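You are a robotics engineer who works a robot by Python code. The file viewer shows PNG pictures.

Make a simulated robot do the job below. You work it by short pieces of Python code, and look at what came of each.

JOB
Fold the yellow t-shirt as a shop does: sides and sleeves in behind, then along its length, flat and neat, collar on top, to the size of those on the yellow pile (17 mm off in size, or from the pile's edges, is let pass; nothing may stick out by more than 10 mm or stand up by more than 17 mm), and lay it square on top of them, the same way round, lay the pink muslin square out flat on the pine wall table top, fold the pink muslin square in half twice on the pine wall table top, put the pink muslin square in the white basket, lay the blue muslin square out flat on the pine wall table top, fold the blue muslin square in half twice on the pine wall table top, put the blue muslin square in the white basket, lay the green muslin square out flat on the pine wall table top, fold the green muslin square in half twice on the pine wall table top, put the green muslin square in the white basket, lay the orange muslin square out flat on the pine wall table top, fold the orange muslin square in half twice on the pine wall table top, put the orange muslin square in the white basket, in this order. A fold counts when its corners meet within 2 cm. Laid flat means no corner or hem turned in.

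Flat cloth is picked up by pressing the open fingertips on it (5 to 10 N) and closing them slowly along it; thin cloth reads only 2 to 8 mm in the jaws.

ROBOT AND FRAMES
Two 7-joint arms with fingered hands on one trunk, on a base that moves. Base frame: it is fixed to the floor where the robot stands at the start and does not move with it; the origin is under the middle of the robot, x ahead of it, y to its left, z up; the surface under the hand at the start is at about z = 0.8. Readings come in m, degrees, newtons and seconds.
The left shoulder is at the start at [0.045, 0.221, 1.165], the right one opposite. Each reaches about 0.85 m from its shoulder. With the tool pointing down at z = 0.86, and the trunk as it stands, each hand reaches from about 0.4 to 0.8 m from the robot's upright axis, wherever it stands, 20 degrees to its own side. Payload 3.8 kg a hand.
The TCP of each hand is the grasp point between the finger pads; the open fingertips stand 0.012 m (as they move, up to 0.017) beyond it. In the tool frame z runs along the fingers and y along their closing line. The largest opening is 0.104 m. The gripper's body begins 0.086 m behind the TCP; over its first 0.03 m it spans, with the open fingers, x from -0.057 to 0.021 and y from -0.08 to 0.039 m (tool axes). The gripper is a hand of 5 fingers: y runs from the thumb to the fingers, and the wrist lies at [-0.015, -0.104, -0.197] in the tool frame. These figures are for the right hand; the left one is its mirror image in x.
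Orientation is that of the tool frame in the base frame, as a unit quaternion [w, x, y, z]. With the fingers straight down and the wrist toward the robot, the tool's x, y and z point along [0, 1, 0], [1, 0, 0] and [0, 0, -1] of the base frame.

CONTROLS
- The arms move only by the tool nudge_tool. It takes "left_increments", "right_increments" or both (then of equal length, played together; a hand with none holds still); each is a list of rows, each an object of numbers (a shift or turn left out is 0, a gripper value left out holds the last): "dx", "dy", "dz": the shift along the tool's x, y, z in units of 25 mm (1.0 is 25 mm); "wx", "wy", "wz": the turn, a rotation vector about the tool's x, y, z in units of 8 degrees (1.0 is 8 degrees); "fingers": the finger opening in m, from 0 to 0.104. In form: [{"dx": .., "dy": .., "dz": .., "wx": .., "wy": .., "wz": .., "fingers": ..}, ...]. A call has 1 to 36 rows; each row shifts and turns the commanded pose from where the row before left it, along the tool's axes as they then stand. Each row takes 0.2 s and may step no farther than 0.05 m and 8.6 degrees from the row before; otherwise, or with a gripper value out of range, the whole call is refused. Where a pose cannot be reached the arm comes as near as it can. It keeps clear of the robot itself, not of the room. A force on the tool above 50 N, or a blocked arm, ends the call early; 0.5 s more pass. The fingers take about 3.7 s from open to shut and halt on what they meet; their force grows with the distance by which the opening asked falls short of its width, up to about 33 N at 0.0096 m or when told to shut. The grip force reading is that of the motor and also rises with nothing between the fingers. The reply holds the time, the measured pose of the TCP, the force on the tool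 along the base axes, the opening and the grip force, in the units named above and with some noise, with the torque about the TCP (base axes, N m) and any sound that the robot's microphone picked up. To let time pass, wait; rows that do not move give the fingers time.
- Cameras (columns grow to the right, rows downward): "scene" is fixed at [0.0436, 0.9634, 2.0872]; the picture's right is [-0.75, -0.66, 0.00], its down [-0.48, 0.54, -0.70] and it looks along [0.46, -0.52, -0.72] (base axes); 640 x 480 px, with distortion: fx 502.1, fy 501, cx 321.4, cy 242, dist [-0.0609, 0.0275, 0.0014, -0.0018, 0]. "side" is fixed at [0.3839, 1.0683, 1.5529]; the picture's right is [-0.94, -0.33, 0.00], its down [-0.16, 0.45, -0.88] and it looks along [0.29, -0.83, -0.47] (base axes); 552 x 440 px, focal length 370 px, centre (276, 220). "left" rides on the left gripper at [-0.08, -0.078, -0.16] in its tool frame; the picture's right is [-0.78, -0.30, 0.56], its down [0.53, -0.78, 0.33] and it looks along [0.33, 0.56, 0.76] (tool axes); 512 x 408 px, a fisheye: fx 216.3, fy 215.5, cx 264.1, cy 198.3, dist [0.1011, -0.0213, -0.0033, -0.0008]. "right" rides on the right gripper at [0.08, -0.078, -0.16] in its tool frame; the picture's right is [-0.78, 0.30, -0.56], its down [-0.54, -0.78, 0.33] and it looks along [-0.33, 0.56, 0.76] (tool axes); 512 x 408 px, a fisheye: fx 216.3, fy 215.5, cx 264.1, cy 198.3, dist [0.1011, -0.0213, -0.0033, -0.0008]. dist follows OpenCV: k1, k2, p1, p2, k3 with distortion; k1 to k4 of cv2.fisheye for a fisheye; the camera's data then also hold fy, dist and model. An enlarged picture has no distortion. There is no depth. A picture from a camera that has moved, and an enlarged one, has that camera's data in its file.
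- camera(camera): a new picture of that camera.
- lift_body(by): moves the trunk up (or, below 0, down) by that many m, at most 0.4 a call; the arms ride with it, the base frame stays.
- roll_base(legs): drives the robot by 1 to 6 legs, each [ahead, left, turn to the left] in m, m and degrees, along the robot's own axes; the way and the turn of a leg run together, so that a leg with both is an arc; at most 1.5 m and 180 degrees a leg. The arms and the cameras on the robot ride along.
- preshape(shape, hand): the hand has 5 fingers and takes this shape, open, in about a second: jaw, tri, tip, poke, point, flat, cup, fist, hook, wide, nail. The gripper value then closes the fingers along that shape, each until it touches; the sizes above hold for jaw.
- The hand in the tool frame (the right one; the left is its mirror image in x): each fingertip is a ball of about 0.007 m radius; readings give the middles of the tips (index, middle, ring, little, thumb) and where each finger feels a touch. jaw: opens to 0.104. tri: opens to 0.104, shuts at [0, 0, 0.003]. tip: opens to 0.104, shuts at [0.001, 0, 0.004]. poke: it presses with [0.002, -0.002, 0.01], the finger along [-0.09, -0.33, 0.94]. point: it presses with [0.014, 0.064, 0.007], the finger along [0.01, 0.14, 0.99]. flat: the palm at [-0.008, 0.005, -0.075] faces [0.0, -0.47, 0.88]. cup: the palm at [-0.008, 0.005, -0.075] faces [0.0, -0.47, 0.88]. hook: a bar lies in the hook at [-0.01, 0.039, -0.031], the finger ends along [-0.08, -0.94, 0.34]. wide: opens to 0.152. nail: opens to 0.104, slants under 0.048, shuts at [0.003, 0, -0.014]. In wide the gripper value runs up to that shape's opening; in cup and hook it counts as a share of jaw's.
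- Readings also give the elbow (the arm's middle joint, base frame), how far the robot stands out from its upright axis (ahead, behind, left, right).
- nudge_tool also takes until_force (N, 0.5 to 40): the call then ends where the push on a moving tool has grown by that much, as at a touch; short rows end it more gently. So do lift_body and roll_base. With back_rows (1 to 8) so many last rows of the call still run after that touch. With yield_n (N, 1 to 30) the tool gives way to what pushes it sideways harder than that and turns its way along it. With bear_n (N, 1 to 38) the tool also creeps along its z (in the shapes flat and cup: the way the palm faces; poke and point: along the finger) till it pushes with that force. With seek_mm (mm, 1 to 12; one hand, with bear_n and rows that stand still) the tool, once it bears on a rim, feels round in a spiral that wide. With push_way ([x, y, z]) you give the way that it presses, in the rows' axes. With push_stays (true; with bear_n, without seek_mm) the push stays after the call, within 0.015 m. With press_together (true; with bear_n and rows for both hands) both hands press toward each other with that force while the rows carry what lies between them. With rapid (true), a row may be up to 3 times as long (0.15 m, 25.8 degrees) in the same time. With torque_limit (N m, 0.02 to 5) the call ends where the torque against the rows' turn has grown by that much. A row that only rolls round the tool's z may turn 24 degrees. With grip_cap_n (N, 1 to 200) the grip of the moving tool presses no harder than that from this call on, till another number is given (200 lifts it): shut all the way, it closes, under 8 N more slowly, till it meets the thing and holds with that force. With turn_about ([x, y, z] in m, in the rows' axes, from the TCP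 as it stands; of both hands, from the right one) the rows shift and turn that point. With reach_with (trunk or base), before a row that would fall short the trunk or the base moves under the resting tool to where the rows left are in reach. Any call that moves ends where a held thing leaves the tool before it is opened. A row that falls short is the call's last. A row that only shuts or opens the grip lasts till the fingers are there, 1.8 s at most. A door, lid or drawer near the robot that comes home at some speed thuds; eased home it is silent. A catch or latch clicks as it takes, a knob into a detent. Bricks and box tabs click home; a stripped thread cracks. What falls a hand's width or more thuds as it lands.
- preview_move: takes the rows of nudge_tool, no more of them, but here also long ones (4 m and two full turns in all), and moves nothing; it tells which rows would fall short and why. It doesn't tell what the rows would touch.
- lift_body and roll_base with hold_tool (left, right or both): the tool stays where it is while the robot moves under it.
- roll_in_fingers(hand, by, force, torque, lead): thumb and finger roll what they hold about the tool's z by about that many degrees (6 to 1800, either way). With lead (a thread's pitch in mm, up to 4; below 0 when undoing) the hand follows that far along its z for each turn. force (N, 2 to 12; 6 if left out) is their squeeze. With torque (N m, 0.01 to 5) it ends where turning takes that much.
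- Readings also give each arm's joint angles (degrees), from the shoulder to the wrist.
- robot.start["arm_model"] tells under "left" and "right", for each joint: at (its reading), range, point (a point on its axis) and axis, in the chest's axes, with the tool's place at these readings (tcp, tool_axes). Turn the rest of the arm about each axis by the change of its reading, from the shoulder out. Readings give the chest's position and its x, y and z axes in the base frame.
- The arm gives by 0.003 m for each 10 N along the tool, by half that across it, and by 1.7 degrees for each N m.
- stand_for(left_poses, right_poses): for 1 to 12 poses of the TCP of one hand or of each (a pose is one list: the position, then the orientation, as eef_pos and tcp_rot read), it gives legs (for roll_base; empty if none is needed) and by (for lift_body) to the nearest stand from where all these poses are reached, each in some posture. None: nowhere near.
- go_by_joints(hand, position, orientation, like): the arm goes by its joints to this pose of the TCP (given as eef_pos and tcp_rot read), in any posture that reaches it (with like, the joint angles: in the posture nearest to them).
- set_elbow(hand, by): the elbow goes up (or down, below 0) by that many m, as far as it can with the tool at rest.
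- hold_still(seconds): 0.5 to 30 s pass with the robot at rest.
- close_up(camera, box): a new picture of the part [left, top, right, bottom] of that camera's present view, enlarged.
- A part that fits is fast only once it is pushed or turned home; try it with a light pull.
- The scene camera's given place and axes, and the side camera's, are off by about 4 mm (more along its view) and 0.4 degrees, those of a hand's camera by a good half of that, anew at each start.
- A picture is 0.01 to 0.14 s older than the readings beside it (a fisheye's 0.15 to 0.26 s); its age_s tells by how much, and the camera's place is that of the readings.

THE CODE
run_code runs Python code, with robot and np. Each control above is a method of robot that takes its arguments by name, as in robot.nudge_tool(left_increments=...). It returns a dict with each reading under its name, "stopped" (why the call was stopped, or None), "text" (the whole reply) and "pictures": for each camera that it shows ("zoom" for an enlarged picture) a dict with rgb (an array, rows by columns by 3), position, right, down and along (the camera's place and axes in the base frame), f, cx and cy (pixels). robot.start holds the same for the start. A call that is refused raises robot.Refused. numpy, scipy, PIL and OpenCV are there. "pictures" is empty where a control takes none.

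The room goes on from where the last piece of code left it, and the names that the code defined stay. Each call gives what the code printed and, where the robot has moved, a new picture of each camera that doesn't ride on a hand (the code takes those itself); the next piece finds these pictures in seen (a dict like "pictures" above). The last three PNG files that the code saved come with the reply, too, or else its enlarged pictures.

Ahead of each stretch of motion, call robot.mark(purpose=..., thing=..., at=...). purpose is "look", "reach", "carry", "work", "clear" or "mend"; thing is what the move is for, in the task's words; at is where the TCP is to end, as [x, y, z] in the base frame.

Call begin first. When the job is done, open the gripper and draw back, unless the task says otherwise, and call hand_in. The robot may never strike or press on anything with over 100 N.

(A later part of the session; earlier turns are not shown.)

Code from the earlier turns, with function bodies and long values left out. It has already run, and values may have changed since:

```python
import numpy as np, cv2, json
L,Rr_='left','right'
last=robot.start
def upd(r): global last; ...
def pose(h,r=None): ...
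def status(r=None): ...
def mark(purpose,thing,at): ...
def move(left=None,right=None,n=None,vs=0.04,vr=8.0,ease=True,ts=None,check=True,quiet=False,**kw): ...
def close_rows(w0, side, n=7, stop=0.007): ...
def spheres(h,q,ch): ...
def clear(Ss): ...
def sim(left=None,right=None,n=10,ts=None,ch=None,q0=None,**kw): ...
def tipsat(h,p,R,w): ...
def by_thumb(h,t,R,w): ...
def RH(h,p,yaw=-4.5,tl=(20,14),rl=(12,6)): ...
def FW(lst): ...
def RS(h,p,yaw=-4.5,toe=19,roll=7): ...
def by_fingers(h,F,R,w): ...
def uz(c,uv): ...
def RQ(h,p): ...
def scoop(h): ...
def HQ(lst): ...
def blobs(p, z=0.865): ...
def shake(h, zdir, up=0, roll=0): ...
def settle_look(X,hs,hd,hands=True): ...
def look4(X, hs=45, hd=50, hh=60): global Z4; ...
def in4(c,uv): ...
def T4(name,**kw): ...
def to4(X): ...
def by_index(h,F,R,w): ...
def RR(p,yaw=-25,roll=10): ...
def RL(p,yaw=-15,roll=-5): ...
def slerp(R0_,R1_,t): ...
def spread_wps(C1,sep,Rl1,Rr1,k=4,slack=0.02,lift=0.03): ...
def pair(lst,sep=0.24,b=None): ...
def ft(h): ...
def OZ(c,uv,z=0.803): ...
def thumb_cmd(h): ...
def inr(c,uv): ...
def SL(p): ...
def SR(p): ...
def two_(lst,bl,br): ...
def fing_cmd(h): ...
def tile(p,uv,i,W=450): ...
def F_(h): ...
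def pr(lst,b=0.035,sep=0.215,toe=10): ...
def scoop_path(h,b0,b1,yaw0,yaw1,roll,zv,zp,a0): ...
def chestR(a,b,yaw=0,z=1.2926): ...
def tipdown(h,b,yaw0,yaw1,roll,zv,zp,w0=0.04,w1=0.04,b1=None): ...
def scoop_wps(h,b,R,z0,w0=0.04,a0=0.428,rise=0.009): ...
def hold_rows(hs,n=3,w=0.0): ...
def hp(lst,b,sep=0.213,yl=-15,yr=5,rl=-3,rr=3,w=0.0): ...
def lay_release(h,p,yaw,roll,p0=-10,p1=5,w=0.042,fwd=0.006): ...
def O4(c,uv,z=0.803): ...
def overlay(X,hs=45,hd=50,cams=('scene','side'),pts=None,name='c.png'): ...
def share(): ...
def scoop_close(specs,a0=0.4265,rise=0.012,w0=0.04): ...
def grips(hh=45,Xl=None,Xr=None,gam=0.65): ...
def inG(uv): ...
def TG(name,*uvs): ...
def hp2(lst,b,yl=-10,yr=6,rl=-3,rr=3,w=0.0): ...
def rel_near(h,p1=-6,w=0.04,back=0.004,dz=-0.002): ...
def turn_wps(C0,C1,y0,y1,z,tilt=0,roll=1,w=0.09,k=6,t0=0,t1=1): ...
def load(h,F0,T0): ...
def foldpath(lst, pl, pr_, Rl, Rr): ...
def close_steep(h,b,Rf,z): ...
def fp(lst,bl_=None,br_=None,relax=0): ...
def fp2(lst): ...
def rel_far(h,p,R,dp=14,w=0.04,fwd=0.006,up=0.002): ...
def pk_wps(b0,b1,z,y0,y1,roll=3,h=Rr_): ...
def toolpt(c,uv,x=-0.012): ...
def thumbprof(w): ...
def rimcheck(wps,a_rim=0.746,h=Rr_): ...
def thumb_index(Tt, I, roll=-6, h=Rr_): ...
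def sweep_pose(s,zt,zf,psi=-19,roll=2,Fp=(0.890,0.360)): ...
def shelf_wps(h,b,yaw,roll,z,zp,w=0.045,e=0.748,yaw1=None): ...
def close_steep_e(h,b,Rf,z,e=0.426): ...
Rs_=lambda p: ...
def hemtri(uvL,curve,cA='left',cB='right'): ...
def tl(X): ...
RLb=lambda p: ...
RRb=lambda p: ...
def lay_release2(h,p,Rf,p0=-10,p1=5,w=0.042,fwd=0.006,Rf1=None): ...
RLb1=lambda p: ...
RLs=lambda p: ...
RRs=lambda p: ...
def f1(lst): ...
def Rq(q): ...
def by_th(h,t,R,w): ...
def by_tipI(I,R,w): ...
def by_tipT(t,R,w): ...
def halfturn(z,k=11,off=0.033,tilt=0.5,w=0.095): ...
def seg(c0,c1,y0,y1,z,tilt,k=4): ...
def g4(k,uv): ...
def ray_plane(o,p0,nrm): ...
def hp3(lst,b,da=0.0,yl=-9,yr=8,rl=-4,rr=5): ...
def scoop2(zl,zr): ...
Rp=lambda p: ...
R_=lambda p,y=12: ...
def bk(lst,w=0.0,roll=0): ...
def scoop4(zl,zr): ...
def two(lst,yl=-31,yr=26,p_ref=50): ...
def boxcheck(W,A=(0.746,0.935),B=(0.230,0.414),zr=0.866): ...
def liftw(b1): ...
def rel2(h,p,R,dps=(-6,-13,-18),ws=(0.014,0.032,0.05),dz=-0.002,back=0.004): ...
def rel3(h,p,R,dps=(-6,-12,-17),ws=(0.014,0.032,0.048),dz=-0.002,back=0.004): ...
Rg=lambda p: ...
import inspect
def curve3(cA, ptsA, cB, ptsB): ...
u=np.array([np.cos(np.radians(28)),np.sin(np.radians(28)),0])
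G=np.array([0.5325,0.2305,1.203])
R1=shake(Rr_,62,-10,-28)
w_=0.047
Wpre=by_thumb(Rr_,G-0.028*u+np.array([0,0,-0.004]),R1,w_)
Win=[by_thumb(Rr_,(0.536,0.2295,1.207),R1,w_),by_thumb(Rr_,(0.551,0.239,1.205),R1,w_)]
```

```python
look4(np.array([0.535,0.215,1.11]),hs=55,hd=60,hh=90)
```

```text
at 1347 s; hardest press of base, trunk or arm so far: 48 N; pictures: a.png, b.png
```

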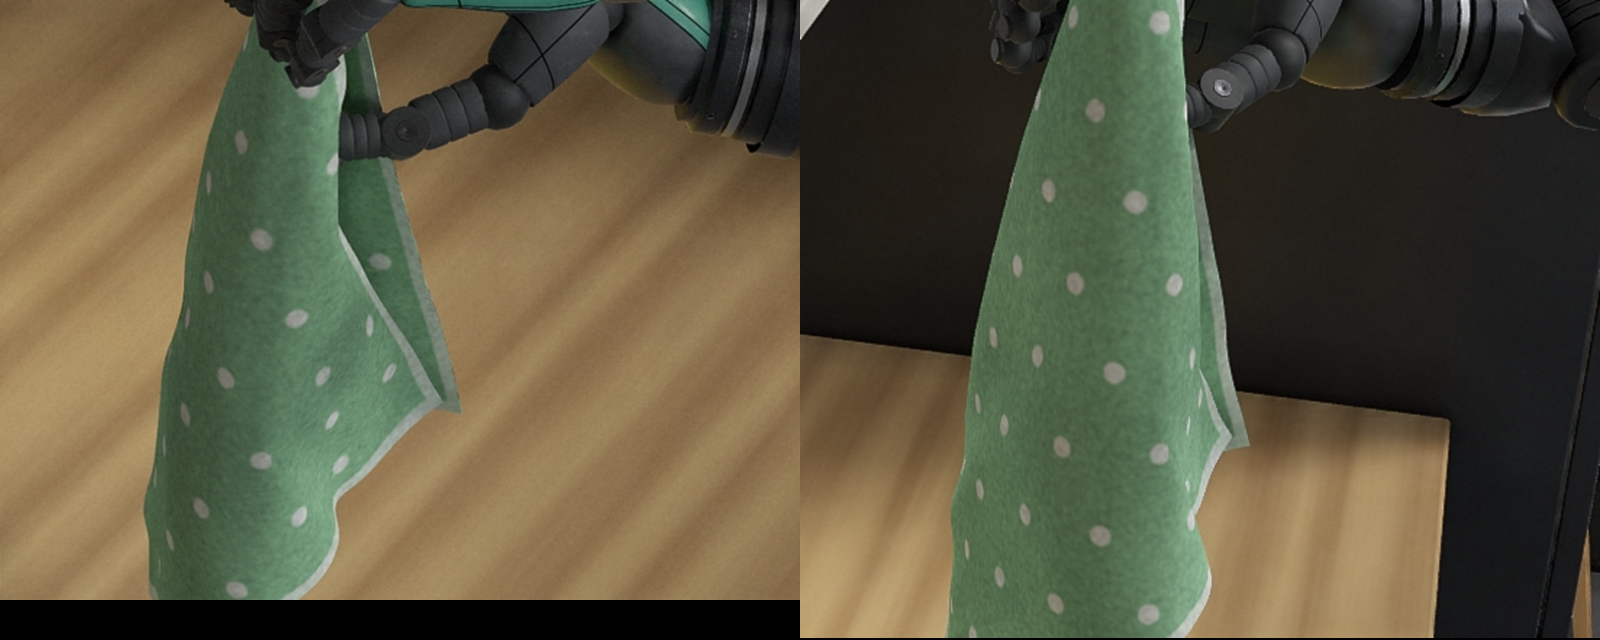

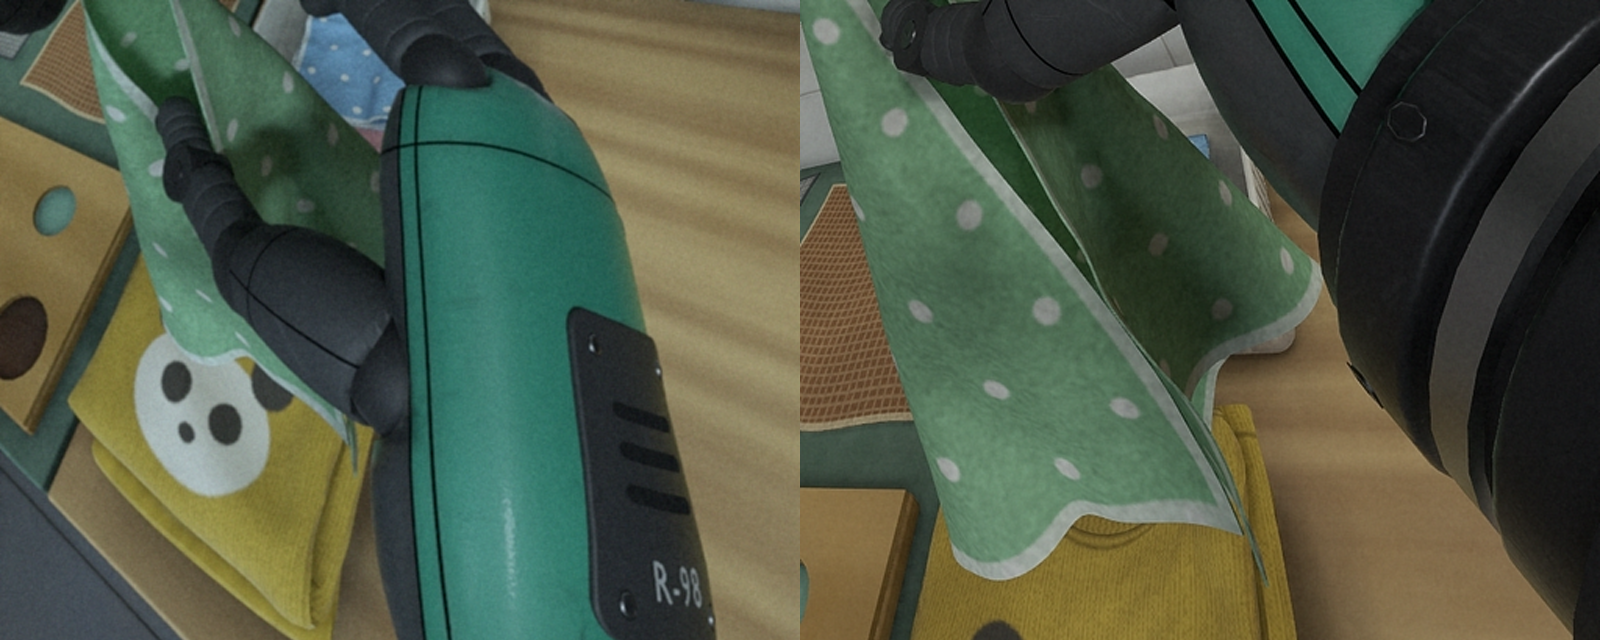

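```python
Cf=T4('far corner',scene=(461,412),side=(1250,447),left=(357,474),right=(1268,585))
Cn=T4('near corner',scene=(443,401),side=(1232,434),left=(347,445),right=(1246,535))
print('far hem'); HF=curve3('scene',[(395,175),(410,230),(427,290),(445,350)],'right',[(990,90),(1040,165),(1085,255),(1120,320),(1170,385),(1215,450),(1245,520),(1268,585)])
print('near hem'); HN=curve3('scene',[(345,235),(380,295),(415,355)],'right',[(920,70),(980,170),(1060,255),(1130,340),(1190,440),(1246,535)])
```

```text
far corner [0.5127 0.2018 1.0515] [array([3.4, 2. ]), array([ 1.3, -0.1]), array([-0.1, -6.2]), array([0.7, 1.3])]
near corner [0.5189 0.2049 1.0573] [array([3.7, 0.6]), array([2.9, 1.4]), array([ 1.2, -7.1]), array([-1.4,  0.9])]
far hem
(395, 175) [0.5408 0.2212 1.1785] 0.3
(410, 230) [0.5354 0.2163 1.1496] 0.6
(427, 290) [0.5283 0.2126 1.1197] 0.2
(445, 350) [0.5234 0.2032 1.0816] 0.3
near hem
(345, 235) [0.5466 0.2413 1.1619] 0.6
(380, 295) [0.5401 0.2246 1.1198] 0.2
(415, 355) [0.5302 0.2125 1.0826] 0.3
at 1347 s; hardest press of base, trunk or arm so far: 48 N; pictures: none, as the robot has not moved
```

```python
R2=shake(Rr_,61,-15,-12)
Wsl=[by_thumb(Rr_,(0.552,0.2255,1.17),slerp(R1,R2,0.3),0.04),by_thumb(Rr_,(0.542,0.2125,1.125),slerp(R1,R2,0.7),0.03),by_thumb(Rr_,(0.533,0.2005,1.082),R2,0.024)]
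e,aa,wo,q=sim(right=Wsl,n=12); print(wo[(Rr_,'body')])
mark('reach','green muslin square',Wsl[-1][0])
move(right=Wsl,n=13)
look4(np.array([0.535,0.205,1.08]),hs=45,hd=50,hh=70)
```

```text
err {'right': 0.0001} arm-arm (0.045, 'flange', 'cam', 0) {}
   right [ 25.   3. -31.  92.  -4. -26.  89.] sw15 E [ 0.09 -0.1   1.02]
(0.043, 'elbow', 11)
STOPPED stopped in row 12 (right hand): the held thing left the tool; the commanded pose is now the measured one
t 1349.8 base [-0.064  0.118] 0.45 chest z 1.279
  left [0.5658 0.2452 1.2784] ytr [ 31.7  31.9 -14.1] w 0.0 g 14.3 F [-0.7  0.6  0.8] E [0.23 0.41 1.21] sw53 [  73   18  -49   94   -1 -101   72]
  right [0.5515 0.1915 1.0932] ytr [12.4 39.9 70.4] w 0.0234 g 0.1 F [ 0.3 -0.7  0.2] E [ 0.1  -0.1   1.02] sw16 [ 26   3 -31  92  -4 -26  89]
at 1352 s; hardest press of base, trunk or arm so far: 48 N; pictures: scene, side, a.png, b.png
```

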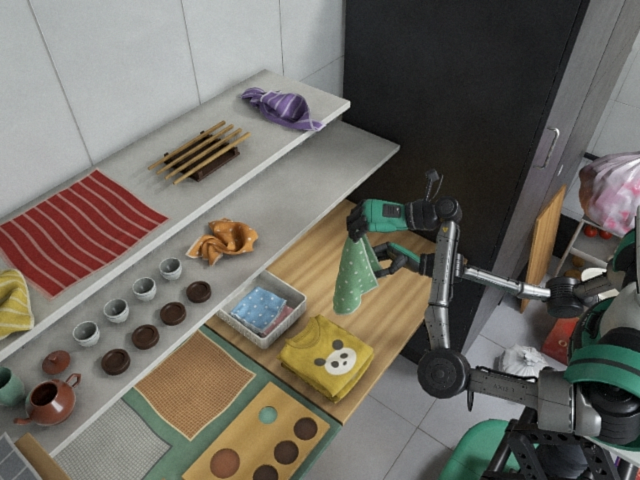

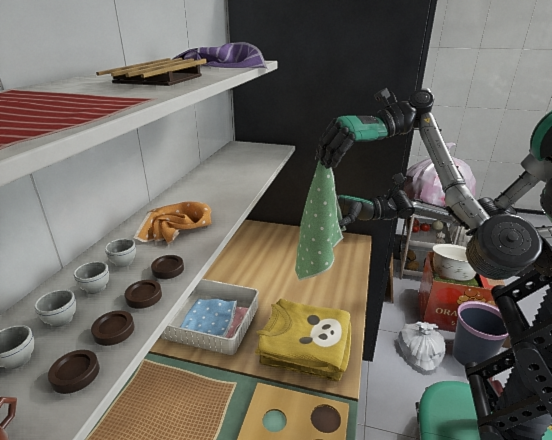

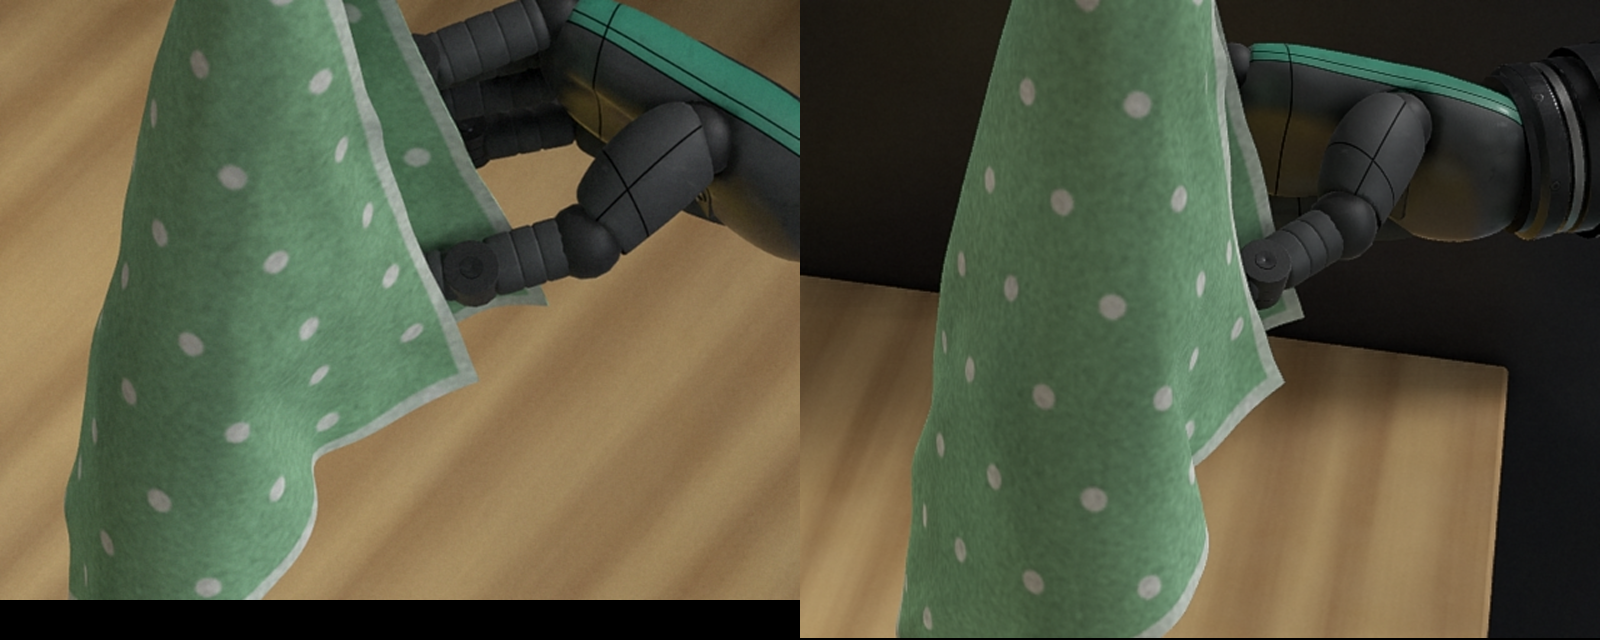

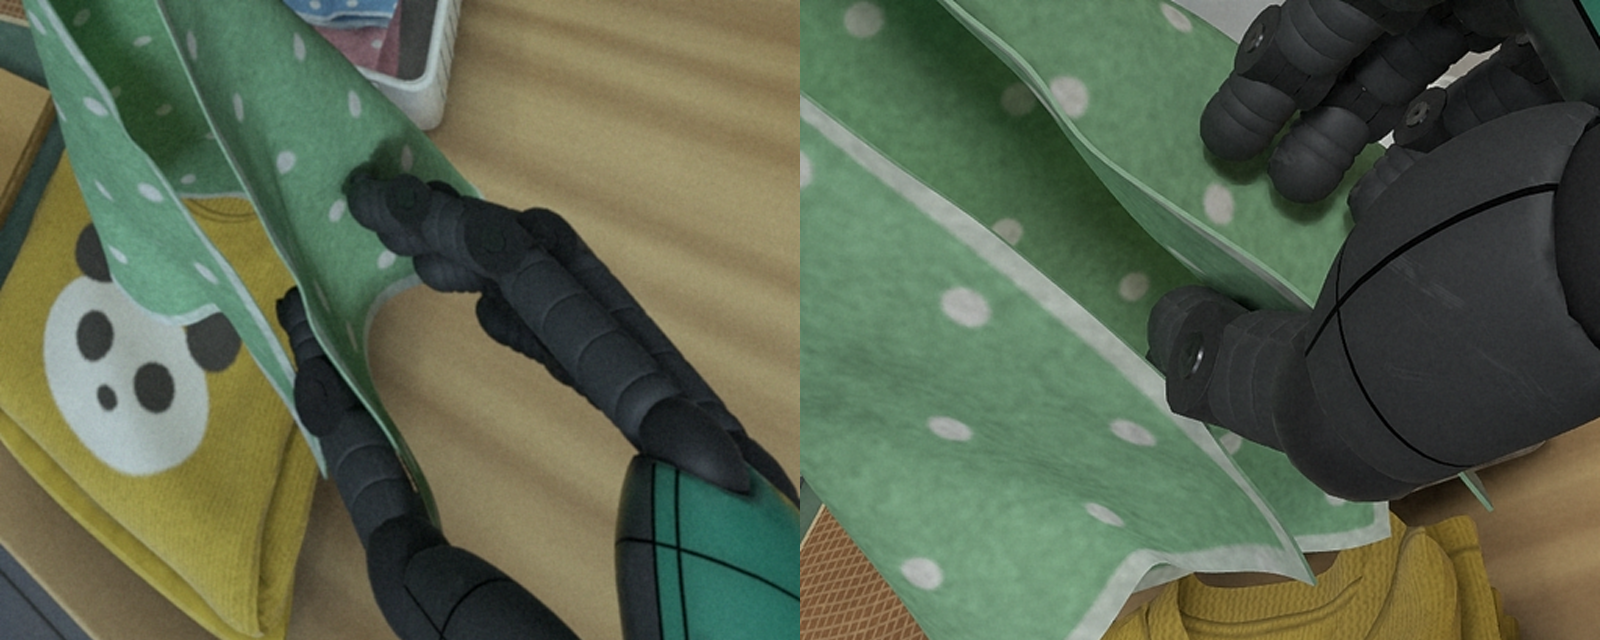

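```python
Cf=T4('far corner',scene=(546,305),side=(1304,317),right=(1492,511))
Xt=T4('thumb',left=(300,312),right=(1185,325))
print(tipsat(Rr_,*pose(Rr_),0.0234).round(4))
print('far hem'); HF=curve3('scene',[(435,75),(465,145),(500,215)],'right',[(960,10),(1030,70),(1080,135),(1180,215),(1260,270),(1320,315),(1400,400),(1492,511)])
p,R=pose(Rr_)
print('corner in tool',R.T@(Cf-p)); print('hem in tool',(HF-p)@R)
```

```text
far corner [0.5064 0.1651 1.0628] [array([1.8, 0.8]), array([0.1, 1.1]), array([-1.2, -4.2])]
thumb [0.5321 0.2012 1.0934] [array([0.3, 0. ]), array([-0.4,  0.2])]
[[0.569 0.189 1.102]
 [0.571 0.183 1.086]
 [0.571 0.174 1.071]
 [0.564 0.157 1.061]
 [0.535 0.202 1.088]]
far hem
(435, 75) [0.5369 0.1939 1.161 ] 44.9
(465, 145) [0.5275 0.191  1.144 ] 0.6
(500, 215) [0.5198 0.1783 1.1071] 0.2
corner in tool [-0.034  -0.035  -0.0358]
hem in tool [[ 0.0657  0.0007 -0.0223]
 [ 0.0494 -0.01   -0.0248]
 [ 0.0111 -0.0193 -0.0297]]
at 1352 s; hardest press of base, trunk or arm so far: 48 N; pictures: none, as the robot has not moved
```

```python
mark('reach','green muslin square',p+R@np.array([-0.009,-0.008,-0.011]))
rw=[{'dx':-0.003/0.025,'dz':-0.0037/0.025,'fingers':0.0234}]*3+close_rows(0.0234,-0.8,n=5)
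r=upd(robot.nudge_tool(right_increments=rw)); status()
look4(pose(Rr_)[0],hs=45,hd=50,hh=70)
```

```text
t 1355.6 base [-0.064  0.118] 0.45 chest z 1.279
  left [0.5659 0.2451 1.2783] ytr [ 31.7  31.9 -14.1] w 0.0 g 14.1 F [-0.7  0.5  0.9] E [0.23 0.41 1.21] sw53 [  73   18  -49   94   -1 -101   72]
  right [0.5414 0.1818 1.0868] ytr [12.3 39.7 70.6] w 0.0 g 14.3 F [ 0.1 -0.8  0.3] E [ 0.09 -0.11  1.01] sw16 [ 23   5 -30  94  -3 -26  89]
at 1356 s; hardest press of base, trunk or arm so far: 48 N; pictures: scene, side, a.png, b.png
```

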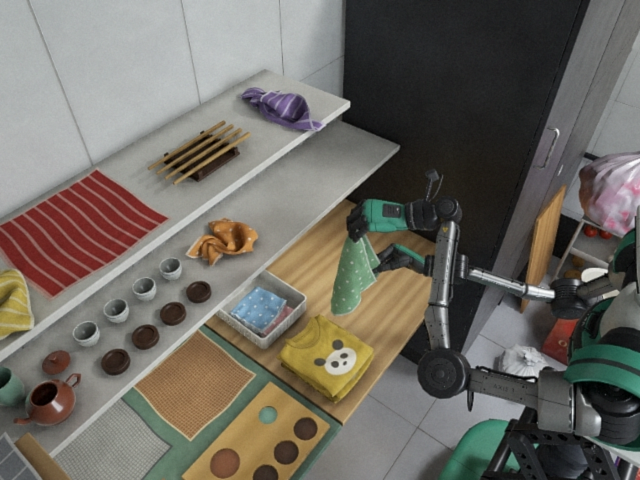

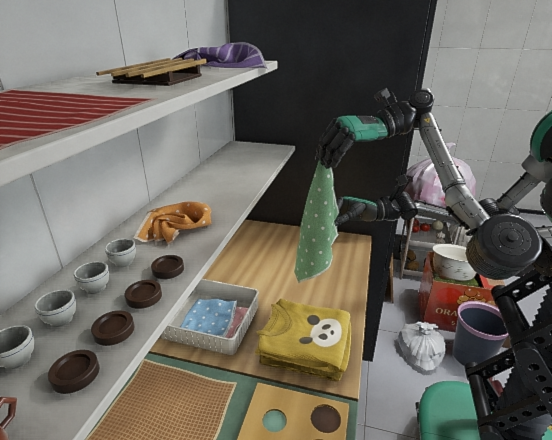

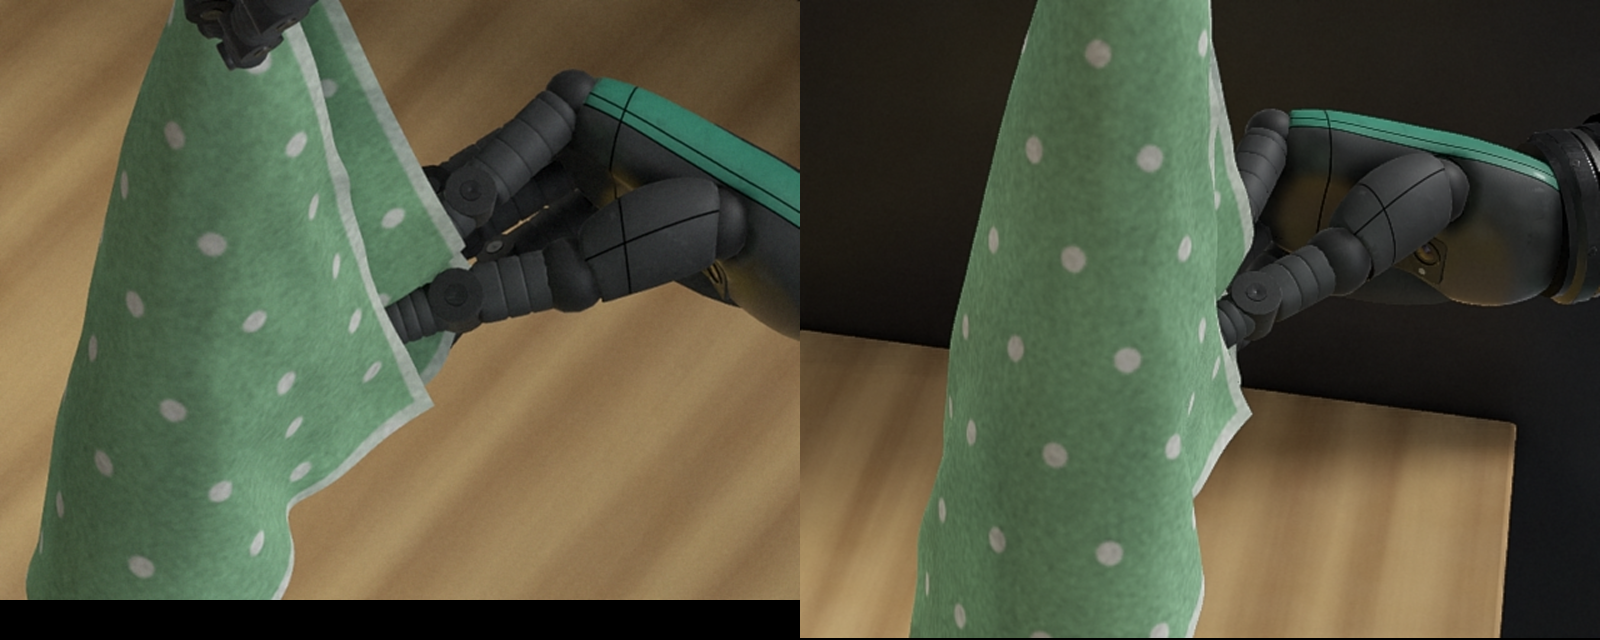

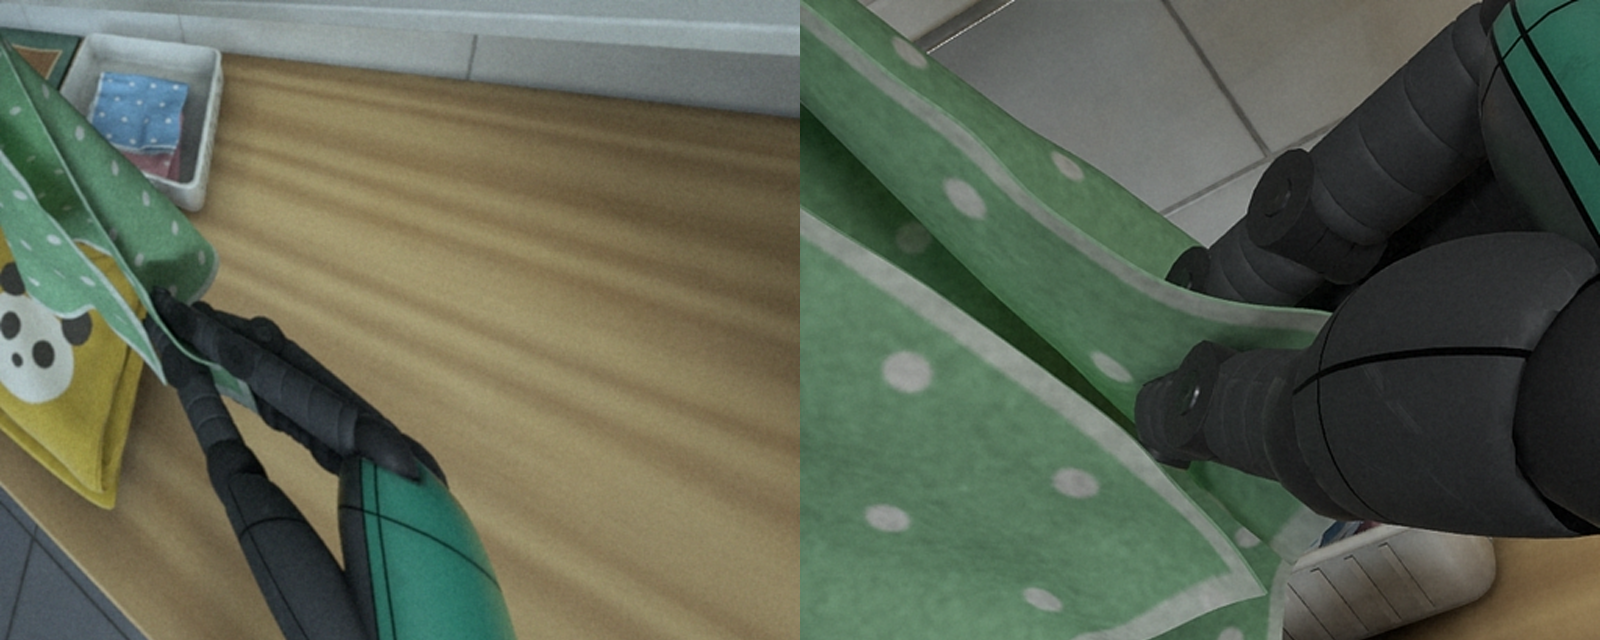

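```python
Wsp=spread_wps((0.405,-0.037,1.11),0.203,RL(18,-10,-15),RR(18,-6,0),slack=0.02,lift=0)
for h in Wsp: print(h,[w[0].round(3) for w in Wsp[h]])
e,aa,wo,q=sim(n=24,**Wsp); print(wo[(Rr_,'body')],wo[(Rr_,'fridge')],wo[(L,'body')])
```

```text
left [array([0.547, 0.207, 1.24 ]), array([0.511, 0.162, 1.2  ]), array([0.464, 0.115, 1.157]), array([0.405, 0.065, 1.11 ])]
right [array([0.528, 0.095, 1.089]), array([0.498, 0.014, 1.093]), array([ 0.456, -0.064,  1.099]), array([ 0.405, -0.138,  1.11 ])]
err {'left': 0.0002, 'right': 0} arm-arm (0.041, 'cam', 'cam', 17) {}
   left [ 52.  22. -56. 120.  18. -83.  61.] sw51 E [0.18 0.43 1.11]
   right [ 25.  72. -22. 136.  34. -71.  61.] sw74 E [ 0.02 -0.38  1.2 ]
(0.064, 'elbow', 0) (0.094, 'knuck', 23) (0.156, 'fore', 23)
at 1356 s; hardest press of base, trunk or arm so far: 48 N; pictures: none, as the robot has not moved
```

```python
mark('work','green muslin square',(0.405,0.065,1.11))
move(n=24,**Wsp)
look4(np.array([0.41,-0.037,1.0]),hs=100,hd=90,hh=150)
grips(hh=60)
```

```text
t 1361.4 base [-0.064  0.118] 0.45 chest z 1.279
  left [0.4048 0.0641 1.1102] ytr [-13.9  18.  -10.9] w 0.0 g 13.6 F [-0.3 -0.2  0.8] E [0.18 0.43 1.11] sw50 [ 52  22 -56 120  18 -84  60]
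  right [ 0.4035 -0.1381  1.1094] ytr [-5.8 17.8  1.8] w 0.0 g 14.1 F [ 0.2 -0.3  0.6] E [ 0.02 -0.38  1.2 ] sw75 [ 27  74 -24 136  34 -71  62]
at 1363 s; hardest press of base, trunk or arm so far: 48 N; pictures: scene, side, a.png, b.png, c.png
```

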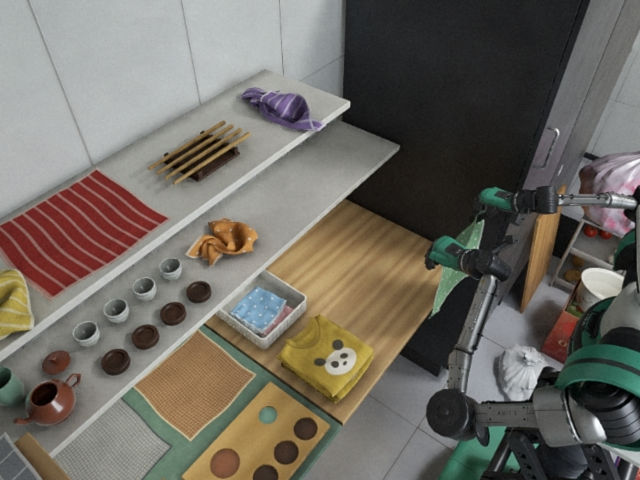

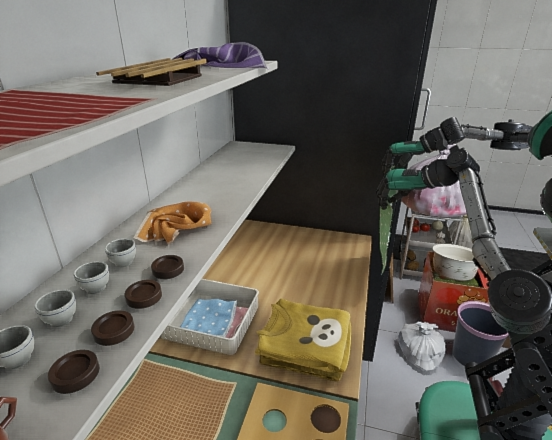

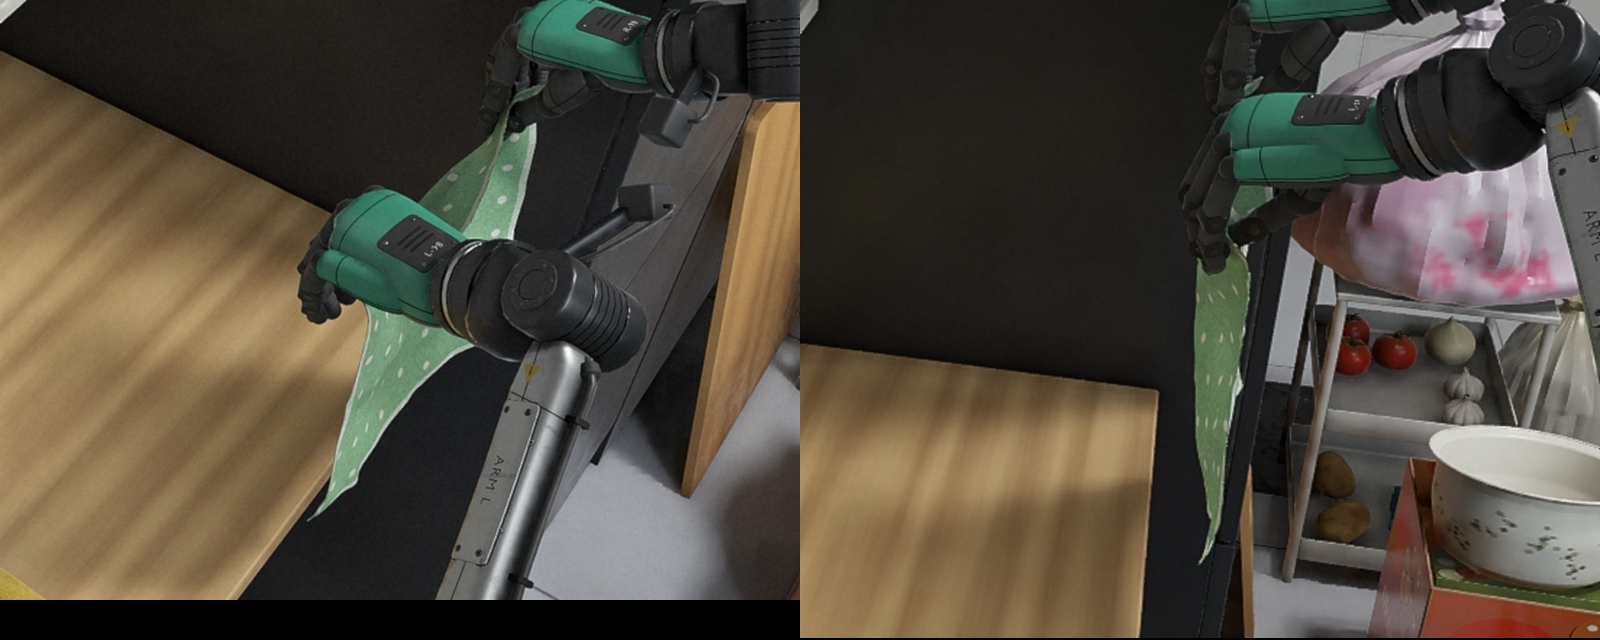

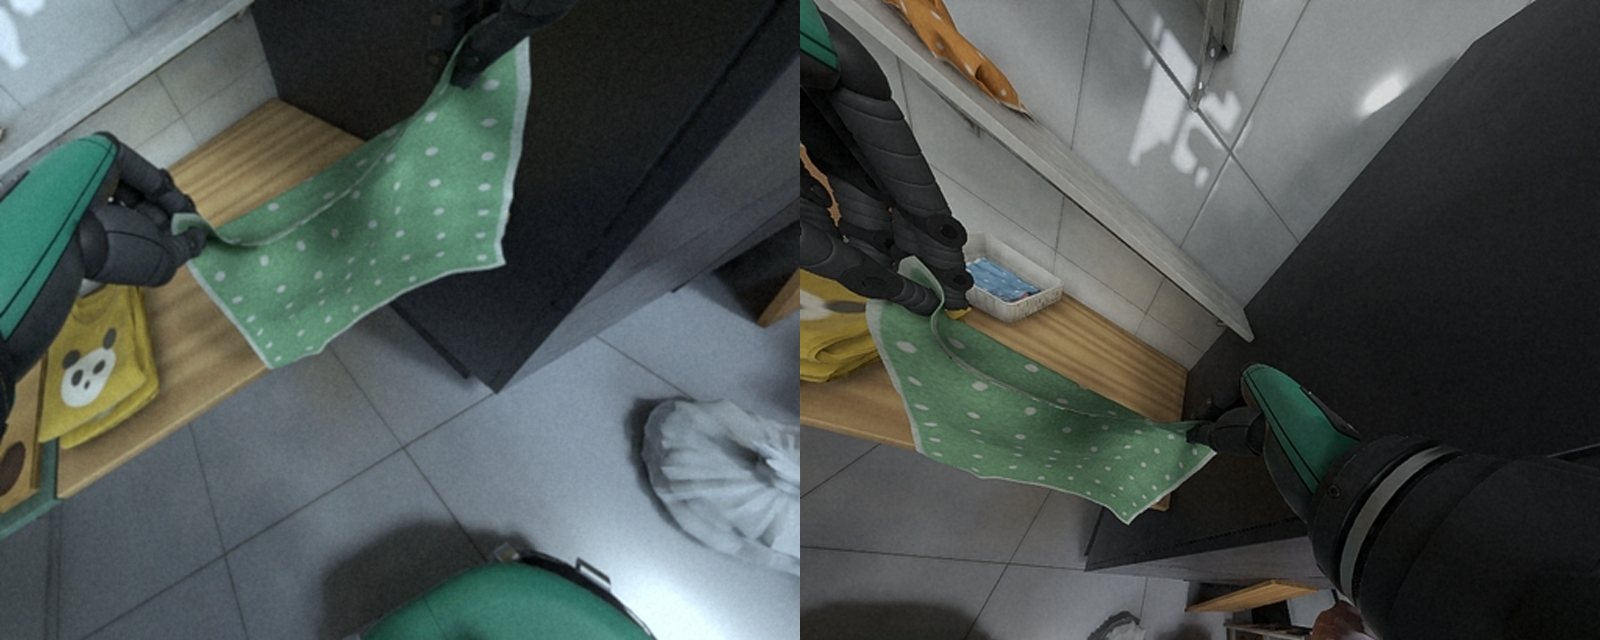

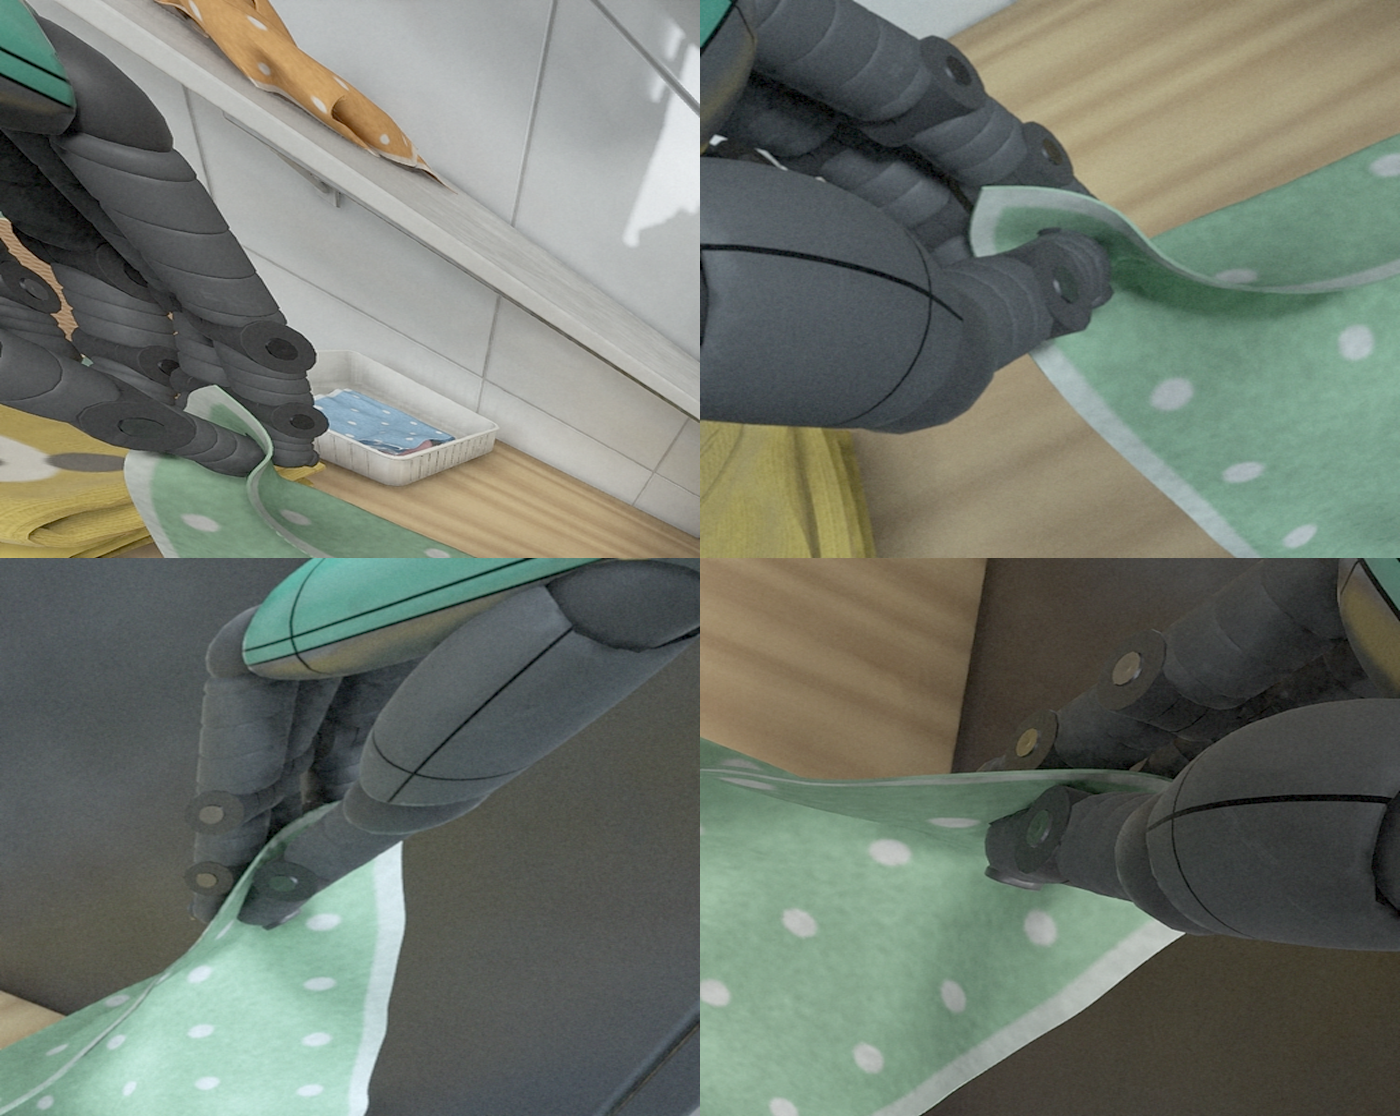

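```python
BLc=T4('bottom left',scene=(308,519),side=(1200,565),left=(273,371),right=(918,452))
BRc=T4('bottom right',left=(505,264),right=(1130,524))
print(np.linalg.norm(BLc-BRc))
print('top hem'); H=curve3('left',[(215,236),(245,245),(280,237),(320,212),(360,180),(400,135),(435,95)],'right',[(935,290),(940,310),(935,335),(960,362),(1000,385),(1050,405),(1100,414),(1150,420),(1190,425)])
print('right side'); H2=curve3('left',[(528,45),(530,90),(522,140),(512,195)],'right',[(1225,440),(1213,455),(1190,480),(1160,500),(1130,524)])
print('left side'); H3=curve3('right',[(868,305),(872,340),(890,385),(908,420)],'left',[(180,245),(190,268),(215,300),(245,340),(273,371)])
```

```text
bottom left [0.3914 0.094  0.886 ] [array([2.1, 3.2]), array([ 3.6, -1.3]), array([-5. , -0.9]), array([6.4, 1. ])]
bottom right [ 0.3628 -0.172   0.8739] [array([-2.4, -1.6]), array([-0.4,  1.5])]
0.2677849632182933
top hem
(215, 236) [0.3893 0.0491 1.1172] 0.2
(245, 245) [0.3793 0.0371 1.1069] 0.2
(280, 237) [0.3823 0.0153 1.0897] 0.0
(320, 212) [ 0.3806 -0.0139  1.0915] 0.8
(360, 180) [ 0.3541 -0.024   1.1335] 0.5
(400, 135) [ 0.3254 -0.0165  1.1811] 0.0
(435, 95) [ 0.3586 -0.0695  1.1483] 0.0
right side
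(528, 45) [ 0.374  -0.147   1.1222] 0.1
(530, 90) [ 0.3701 -0.1514  1.0922] 0.0
(522, 140) [ 0.3691 -0.1562  1.0499] 0.2
(512, 195) [ 0.3642 -0.1552  0.9963] 0.2
left side
(868, 305) [0.3839 0.0728 1.1107] 0.0
(872, 340) [0.3795 0.0735 1.0886] 0.2
(890, 385) [0.3793 0.0769 1.0444] 0.3
(908, 420) [0.3821 0.0818 0.9887] 0.2
at 1363 s; hardest press of base, trunk or arm so far: 48 N; pictures: none, as the robot has not moved
```

```python
names=list(globals().keys())
i0=names.index('lay_release2'); print(names[i0-10:])
import linecache
fn_=inspect.getsourcefile(hp3) or hp3.__code__.co_filename
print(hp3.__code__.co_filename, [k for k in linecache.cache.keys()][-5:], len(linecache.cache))
```

```text
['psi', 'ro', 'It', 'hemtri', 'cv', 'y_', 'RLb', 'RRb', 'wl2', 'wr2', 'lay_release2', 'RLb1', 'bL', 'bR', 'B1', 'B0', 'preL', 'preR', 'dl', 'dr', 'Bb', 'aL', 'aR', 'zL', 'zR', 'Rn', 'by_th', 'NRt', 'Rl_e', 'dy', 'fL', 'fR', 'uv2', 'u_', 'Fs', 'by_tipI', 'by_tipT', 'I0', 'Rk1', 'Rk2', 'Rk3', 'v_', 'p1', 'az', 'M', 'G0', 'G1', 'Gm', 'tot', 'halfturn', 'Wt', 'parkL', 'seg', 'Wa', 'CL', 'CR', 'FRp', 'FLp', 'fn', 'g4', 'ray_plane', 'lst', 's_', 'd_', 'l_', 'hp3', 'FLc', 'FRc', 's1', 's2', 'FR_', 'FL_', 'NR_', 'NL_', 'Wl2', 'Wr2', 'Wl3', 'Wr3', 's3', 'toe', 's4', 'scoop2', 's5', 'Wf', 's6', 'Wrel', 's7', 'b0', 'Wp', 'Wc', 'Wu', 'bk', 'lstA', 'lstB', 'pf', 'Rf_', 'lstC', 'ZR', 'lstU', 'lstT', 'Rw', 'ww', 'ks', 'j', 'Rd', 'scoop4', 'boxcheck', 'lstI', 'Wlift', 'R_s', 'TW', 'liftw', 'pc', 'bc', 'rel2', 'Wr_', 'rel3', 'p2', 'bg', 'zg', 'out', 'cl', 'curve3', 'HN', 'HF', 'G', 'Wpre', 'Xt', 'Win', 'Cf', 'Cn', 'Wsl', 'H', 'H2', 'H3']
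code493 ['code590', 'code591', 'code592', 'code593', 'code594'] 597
at 1363 s; hardest press of base, trunk or arm so far: 48 N; pictures: none, as the robot has not moved
```

```python
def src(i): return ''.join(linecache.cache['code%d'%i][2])
ks=[int(k[4:]) for k in linecache.cache if k.startswith('code') and k[4:].isdigit()]
hit=[k for k in ks if 'lay_release2' in src(k)]; print(hit)
hit2=[k for k in ks if 'blue muslin' in src(k)]; print(hit2)
```

```text
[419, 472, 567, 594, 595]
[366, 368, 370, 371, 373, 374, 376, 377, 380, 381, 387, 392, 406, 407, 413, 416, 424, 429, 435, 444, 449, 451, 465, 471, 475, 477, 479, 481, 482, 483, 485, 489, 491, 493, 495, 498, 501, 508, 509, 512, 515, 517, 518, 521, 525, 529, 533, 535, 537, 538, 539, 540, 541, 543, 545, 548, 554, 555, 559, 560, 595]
at 1363 s; hardest press of base, trunk or arm so far: 48 N; pictures: none, as the robot has not moved
```

```python
RLb=lambda p: RL(p,-10,-15); RRb=lambda p: RR(p,-6,0)
wl=[((0.402,0.0525,0.883),RLb(3),0.0)]; wr=[((0.402,-0.1545,0.887),RRb(3),0.0)]
mark('work','green muslin square',(0.668,-0.065,0.82))
r=move(left=wl,right=wr,n=10)
r=upd(robot.set_elbow(hand='right',by=-0.13)); status()
wl2=[((0.66,0.146,0.836),RLb(-18),0.0),((0.668,0.146,0.817),RLb(-10),0.0)]; wr2=[((0.66,-0.064,0.840),RRb(-18),0.0),((0.668,-0.064,0.821),RRb(-10),0.0)]
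e2=sim(left=wl2,right=wr2,n=12,ch=chestR(0.145,0.21,0,1.279)); print({k:v for k,v in e2[2].items() if v[0]<0.1})
for t in (0,0.25,0.5,0.75,1.0):
    ch=chestR(-0.064+0.213*t,0.212,0.45,1.279)
    print(t,{k:v for k,v in clear(spheres(Rr_,last['right_joint angles'],ch)).items() if v[0]<0.08},{k:v for k,v in clear(spheres(L,last['left_joint angles'],ch)).items() if v[0]<0.06})
look4(np.array([0.41,-0.05,0.80]),hs=90,hd=90,hh=170)
```

```text
t 1365.2 base [-0.064  0.118] 0.45 chest z 1.279
  left [0.4024 0.0514 0.8822] ytr [-11.    3.3 -14.6] w 0.0 g 13.8 F [ 0.1 -0.1  0.5] E [0.13 0.42 1.06] sw47 [ 38  20 -64  97  15 -61  62]
  right [ 0.4034 -0.1543  0.8868] ytr [-5.8  3.2  0.2] w 0.0 g 14.3 F [ 0.3 -0.4  0.8] E [ 0.02 -0.35  1.13] sw73 [ 18  61 -40 114  23 -58  57]
t 1367.3 base [-0.064  0.118] 0.45 chest z 1.278
  left [0.4025 0.0516 0.8824] ytr [-11.    3.3 -14.6] w 0.0 g 13.8 F [ 0.1 -0.6  1. ] E [0.13 0.42 1.06] sw47 [ 38  20 -64  97  15 -61  62]
  right [ 0.4032 -0.1547  0.8868] ytr [-6.1  3.3  0.3] w 0.0 g 14.3 F [ 0.3 -0.2  0.6] E [-0.03 -0.2   1.  ] sw23 [ -2  20  -1 114  10 -69  16]
err {'left': 0, 'right': 0} arm-arm (0.05, 'cam', 'cam', 0) {('left', 'basket'): (0.015, 'knuck', 10), ('left', 'pile'): (0.032, 'palm', 11)}
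   left [ 45.   9. -63.  65.  35. -53.  46.] sw49 E [0.38 0.45 1.07]
   right [ 18.  17.  -8.  84.  12. -72.  12.] sw21 E [ 0.27 -0.09  1.02]
{('left', 'shelf'): (0.089, 'wrist', 8), ('left', 'table'): (0.025, 'knuck', 11), ('left', 'basket'): (0.015, 'knuck', 10), ('left', 'pile'): (0.032, 'palm', 11), ('right', 'shelf'): (0.089, 'wrist', 8), ('right', 'table'): (0.042, 'knuck', 11)}
0 {} {}
0.25 {} {'pile': (0.058, 'knuck')}
0.5 {} {'pile': (0.058, 'knuck')}
0.75 {} {'pile': (0.058, 'knuck')}
1.0 {} {'pile': (0.058, 'knuck')}
at 1373 s; hardest press of base, trunk or arm so far: 48 N; pictures: scene, side, a.png, b.png
```

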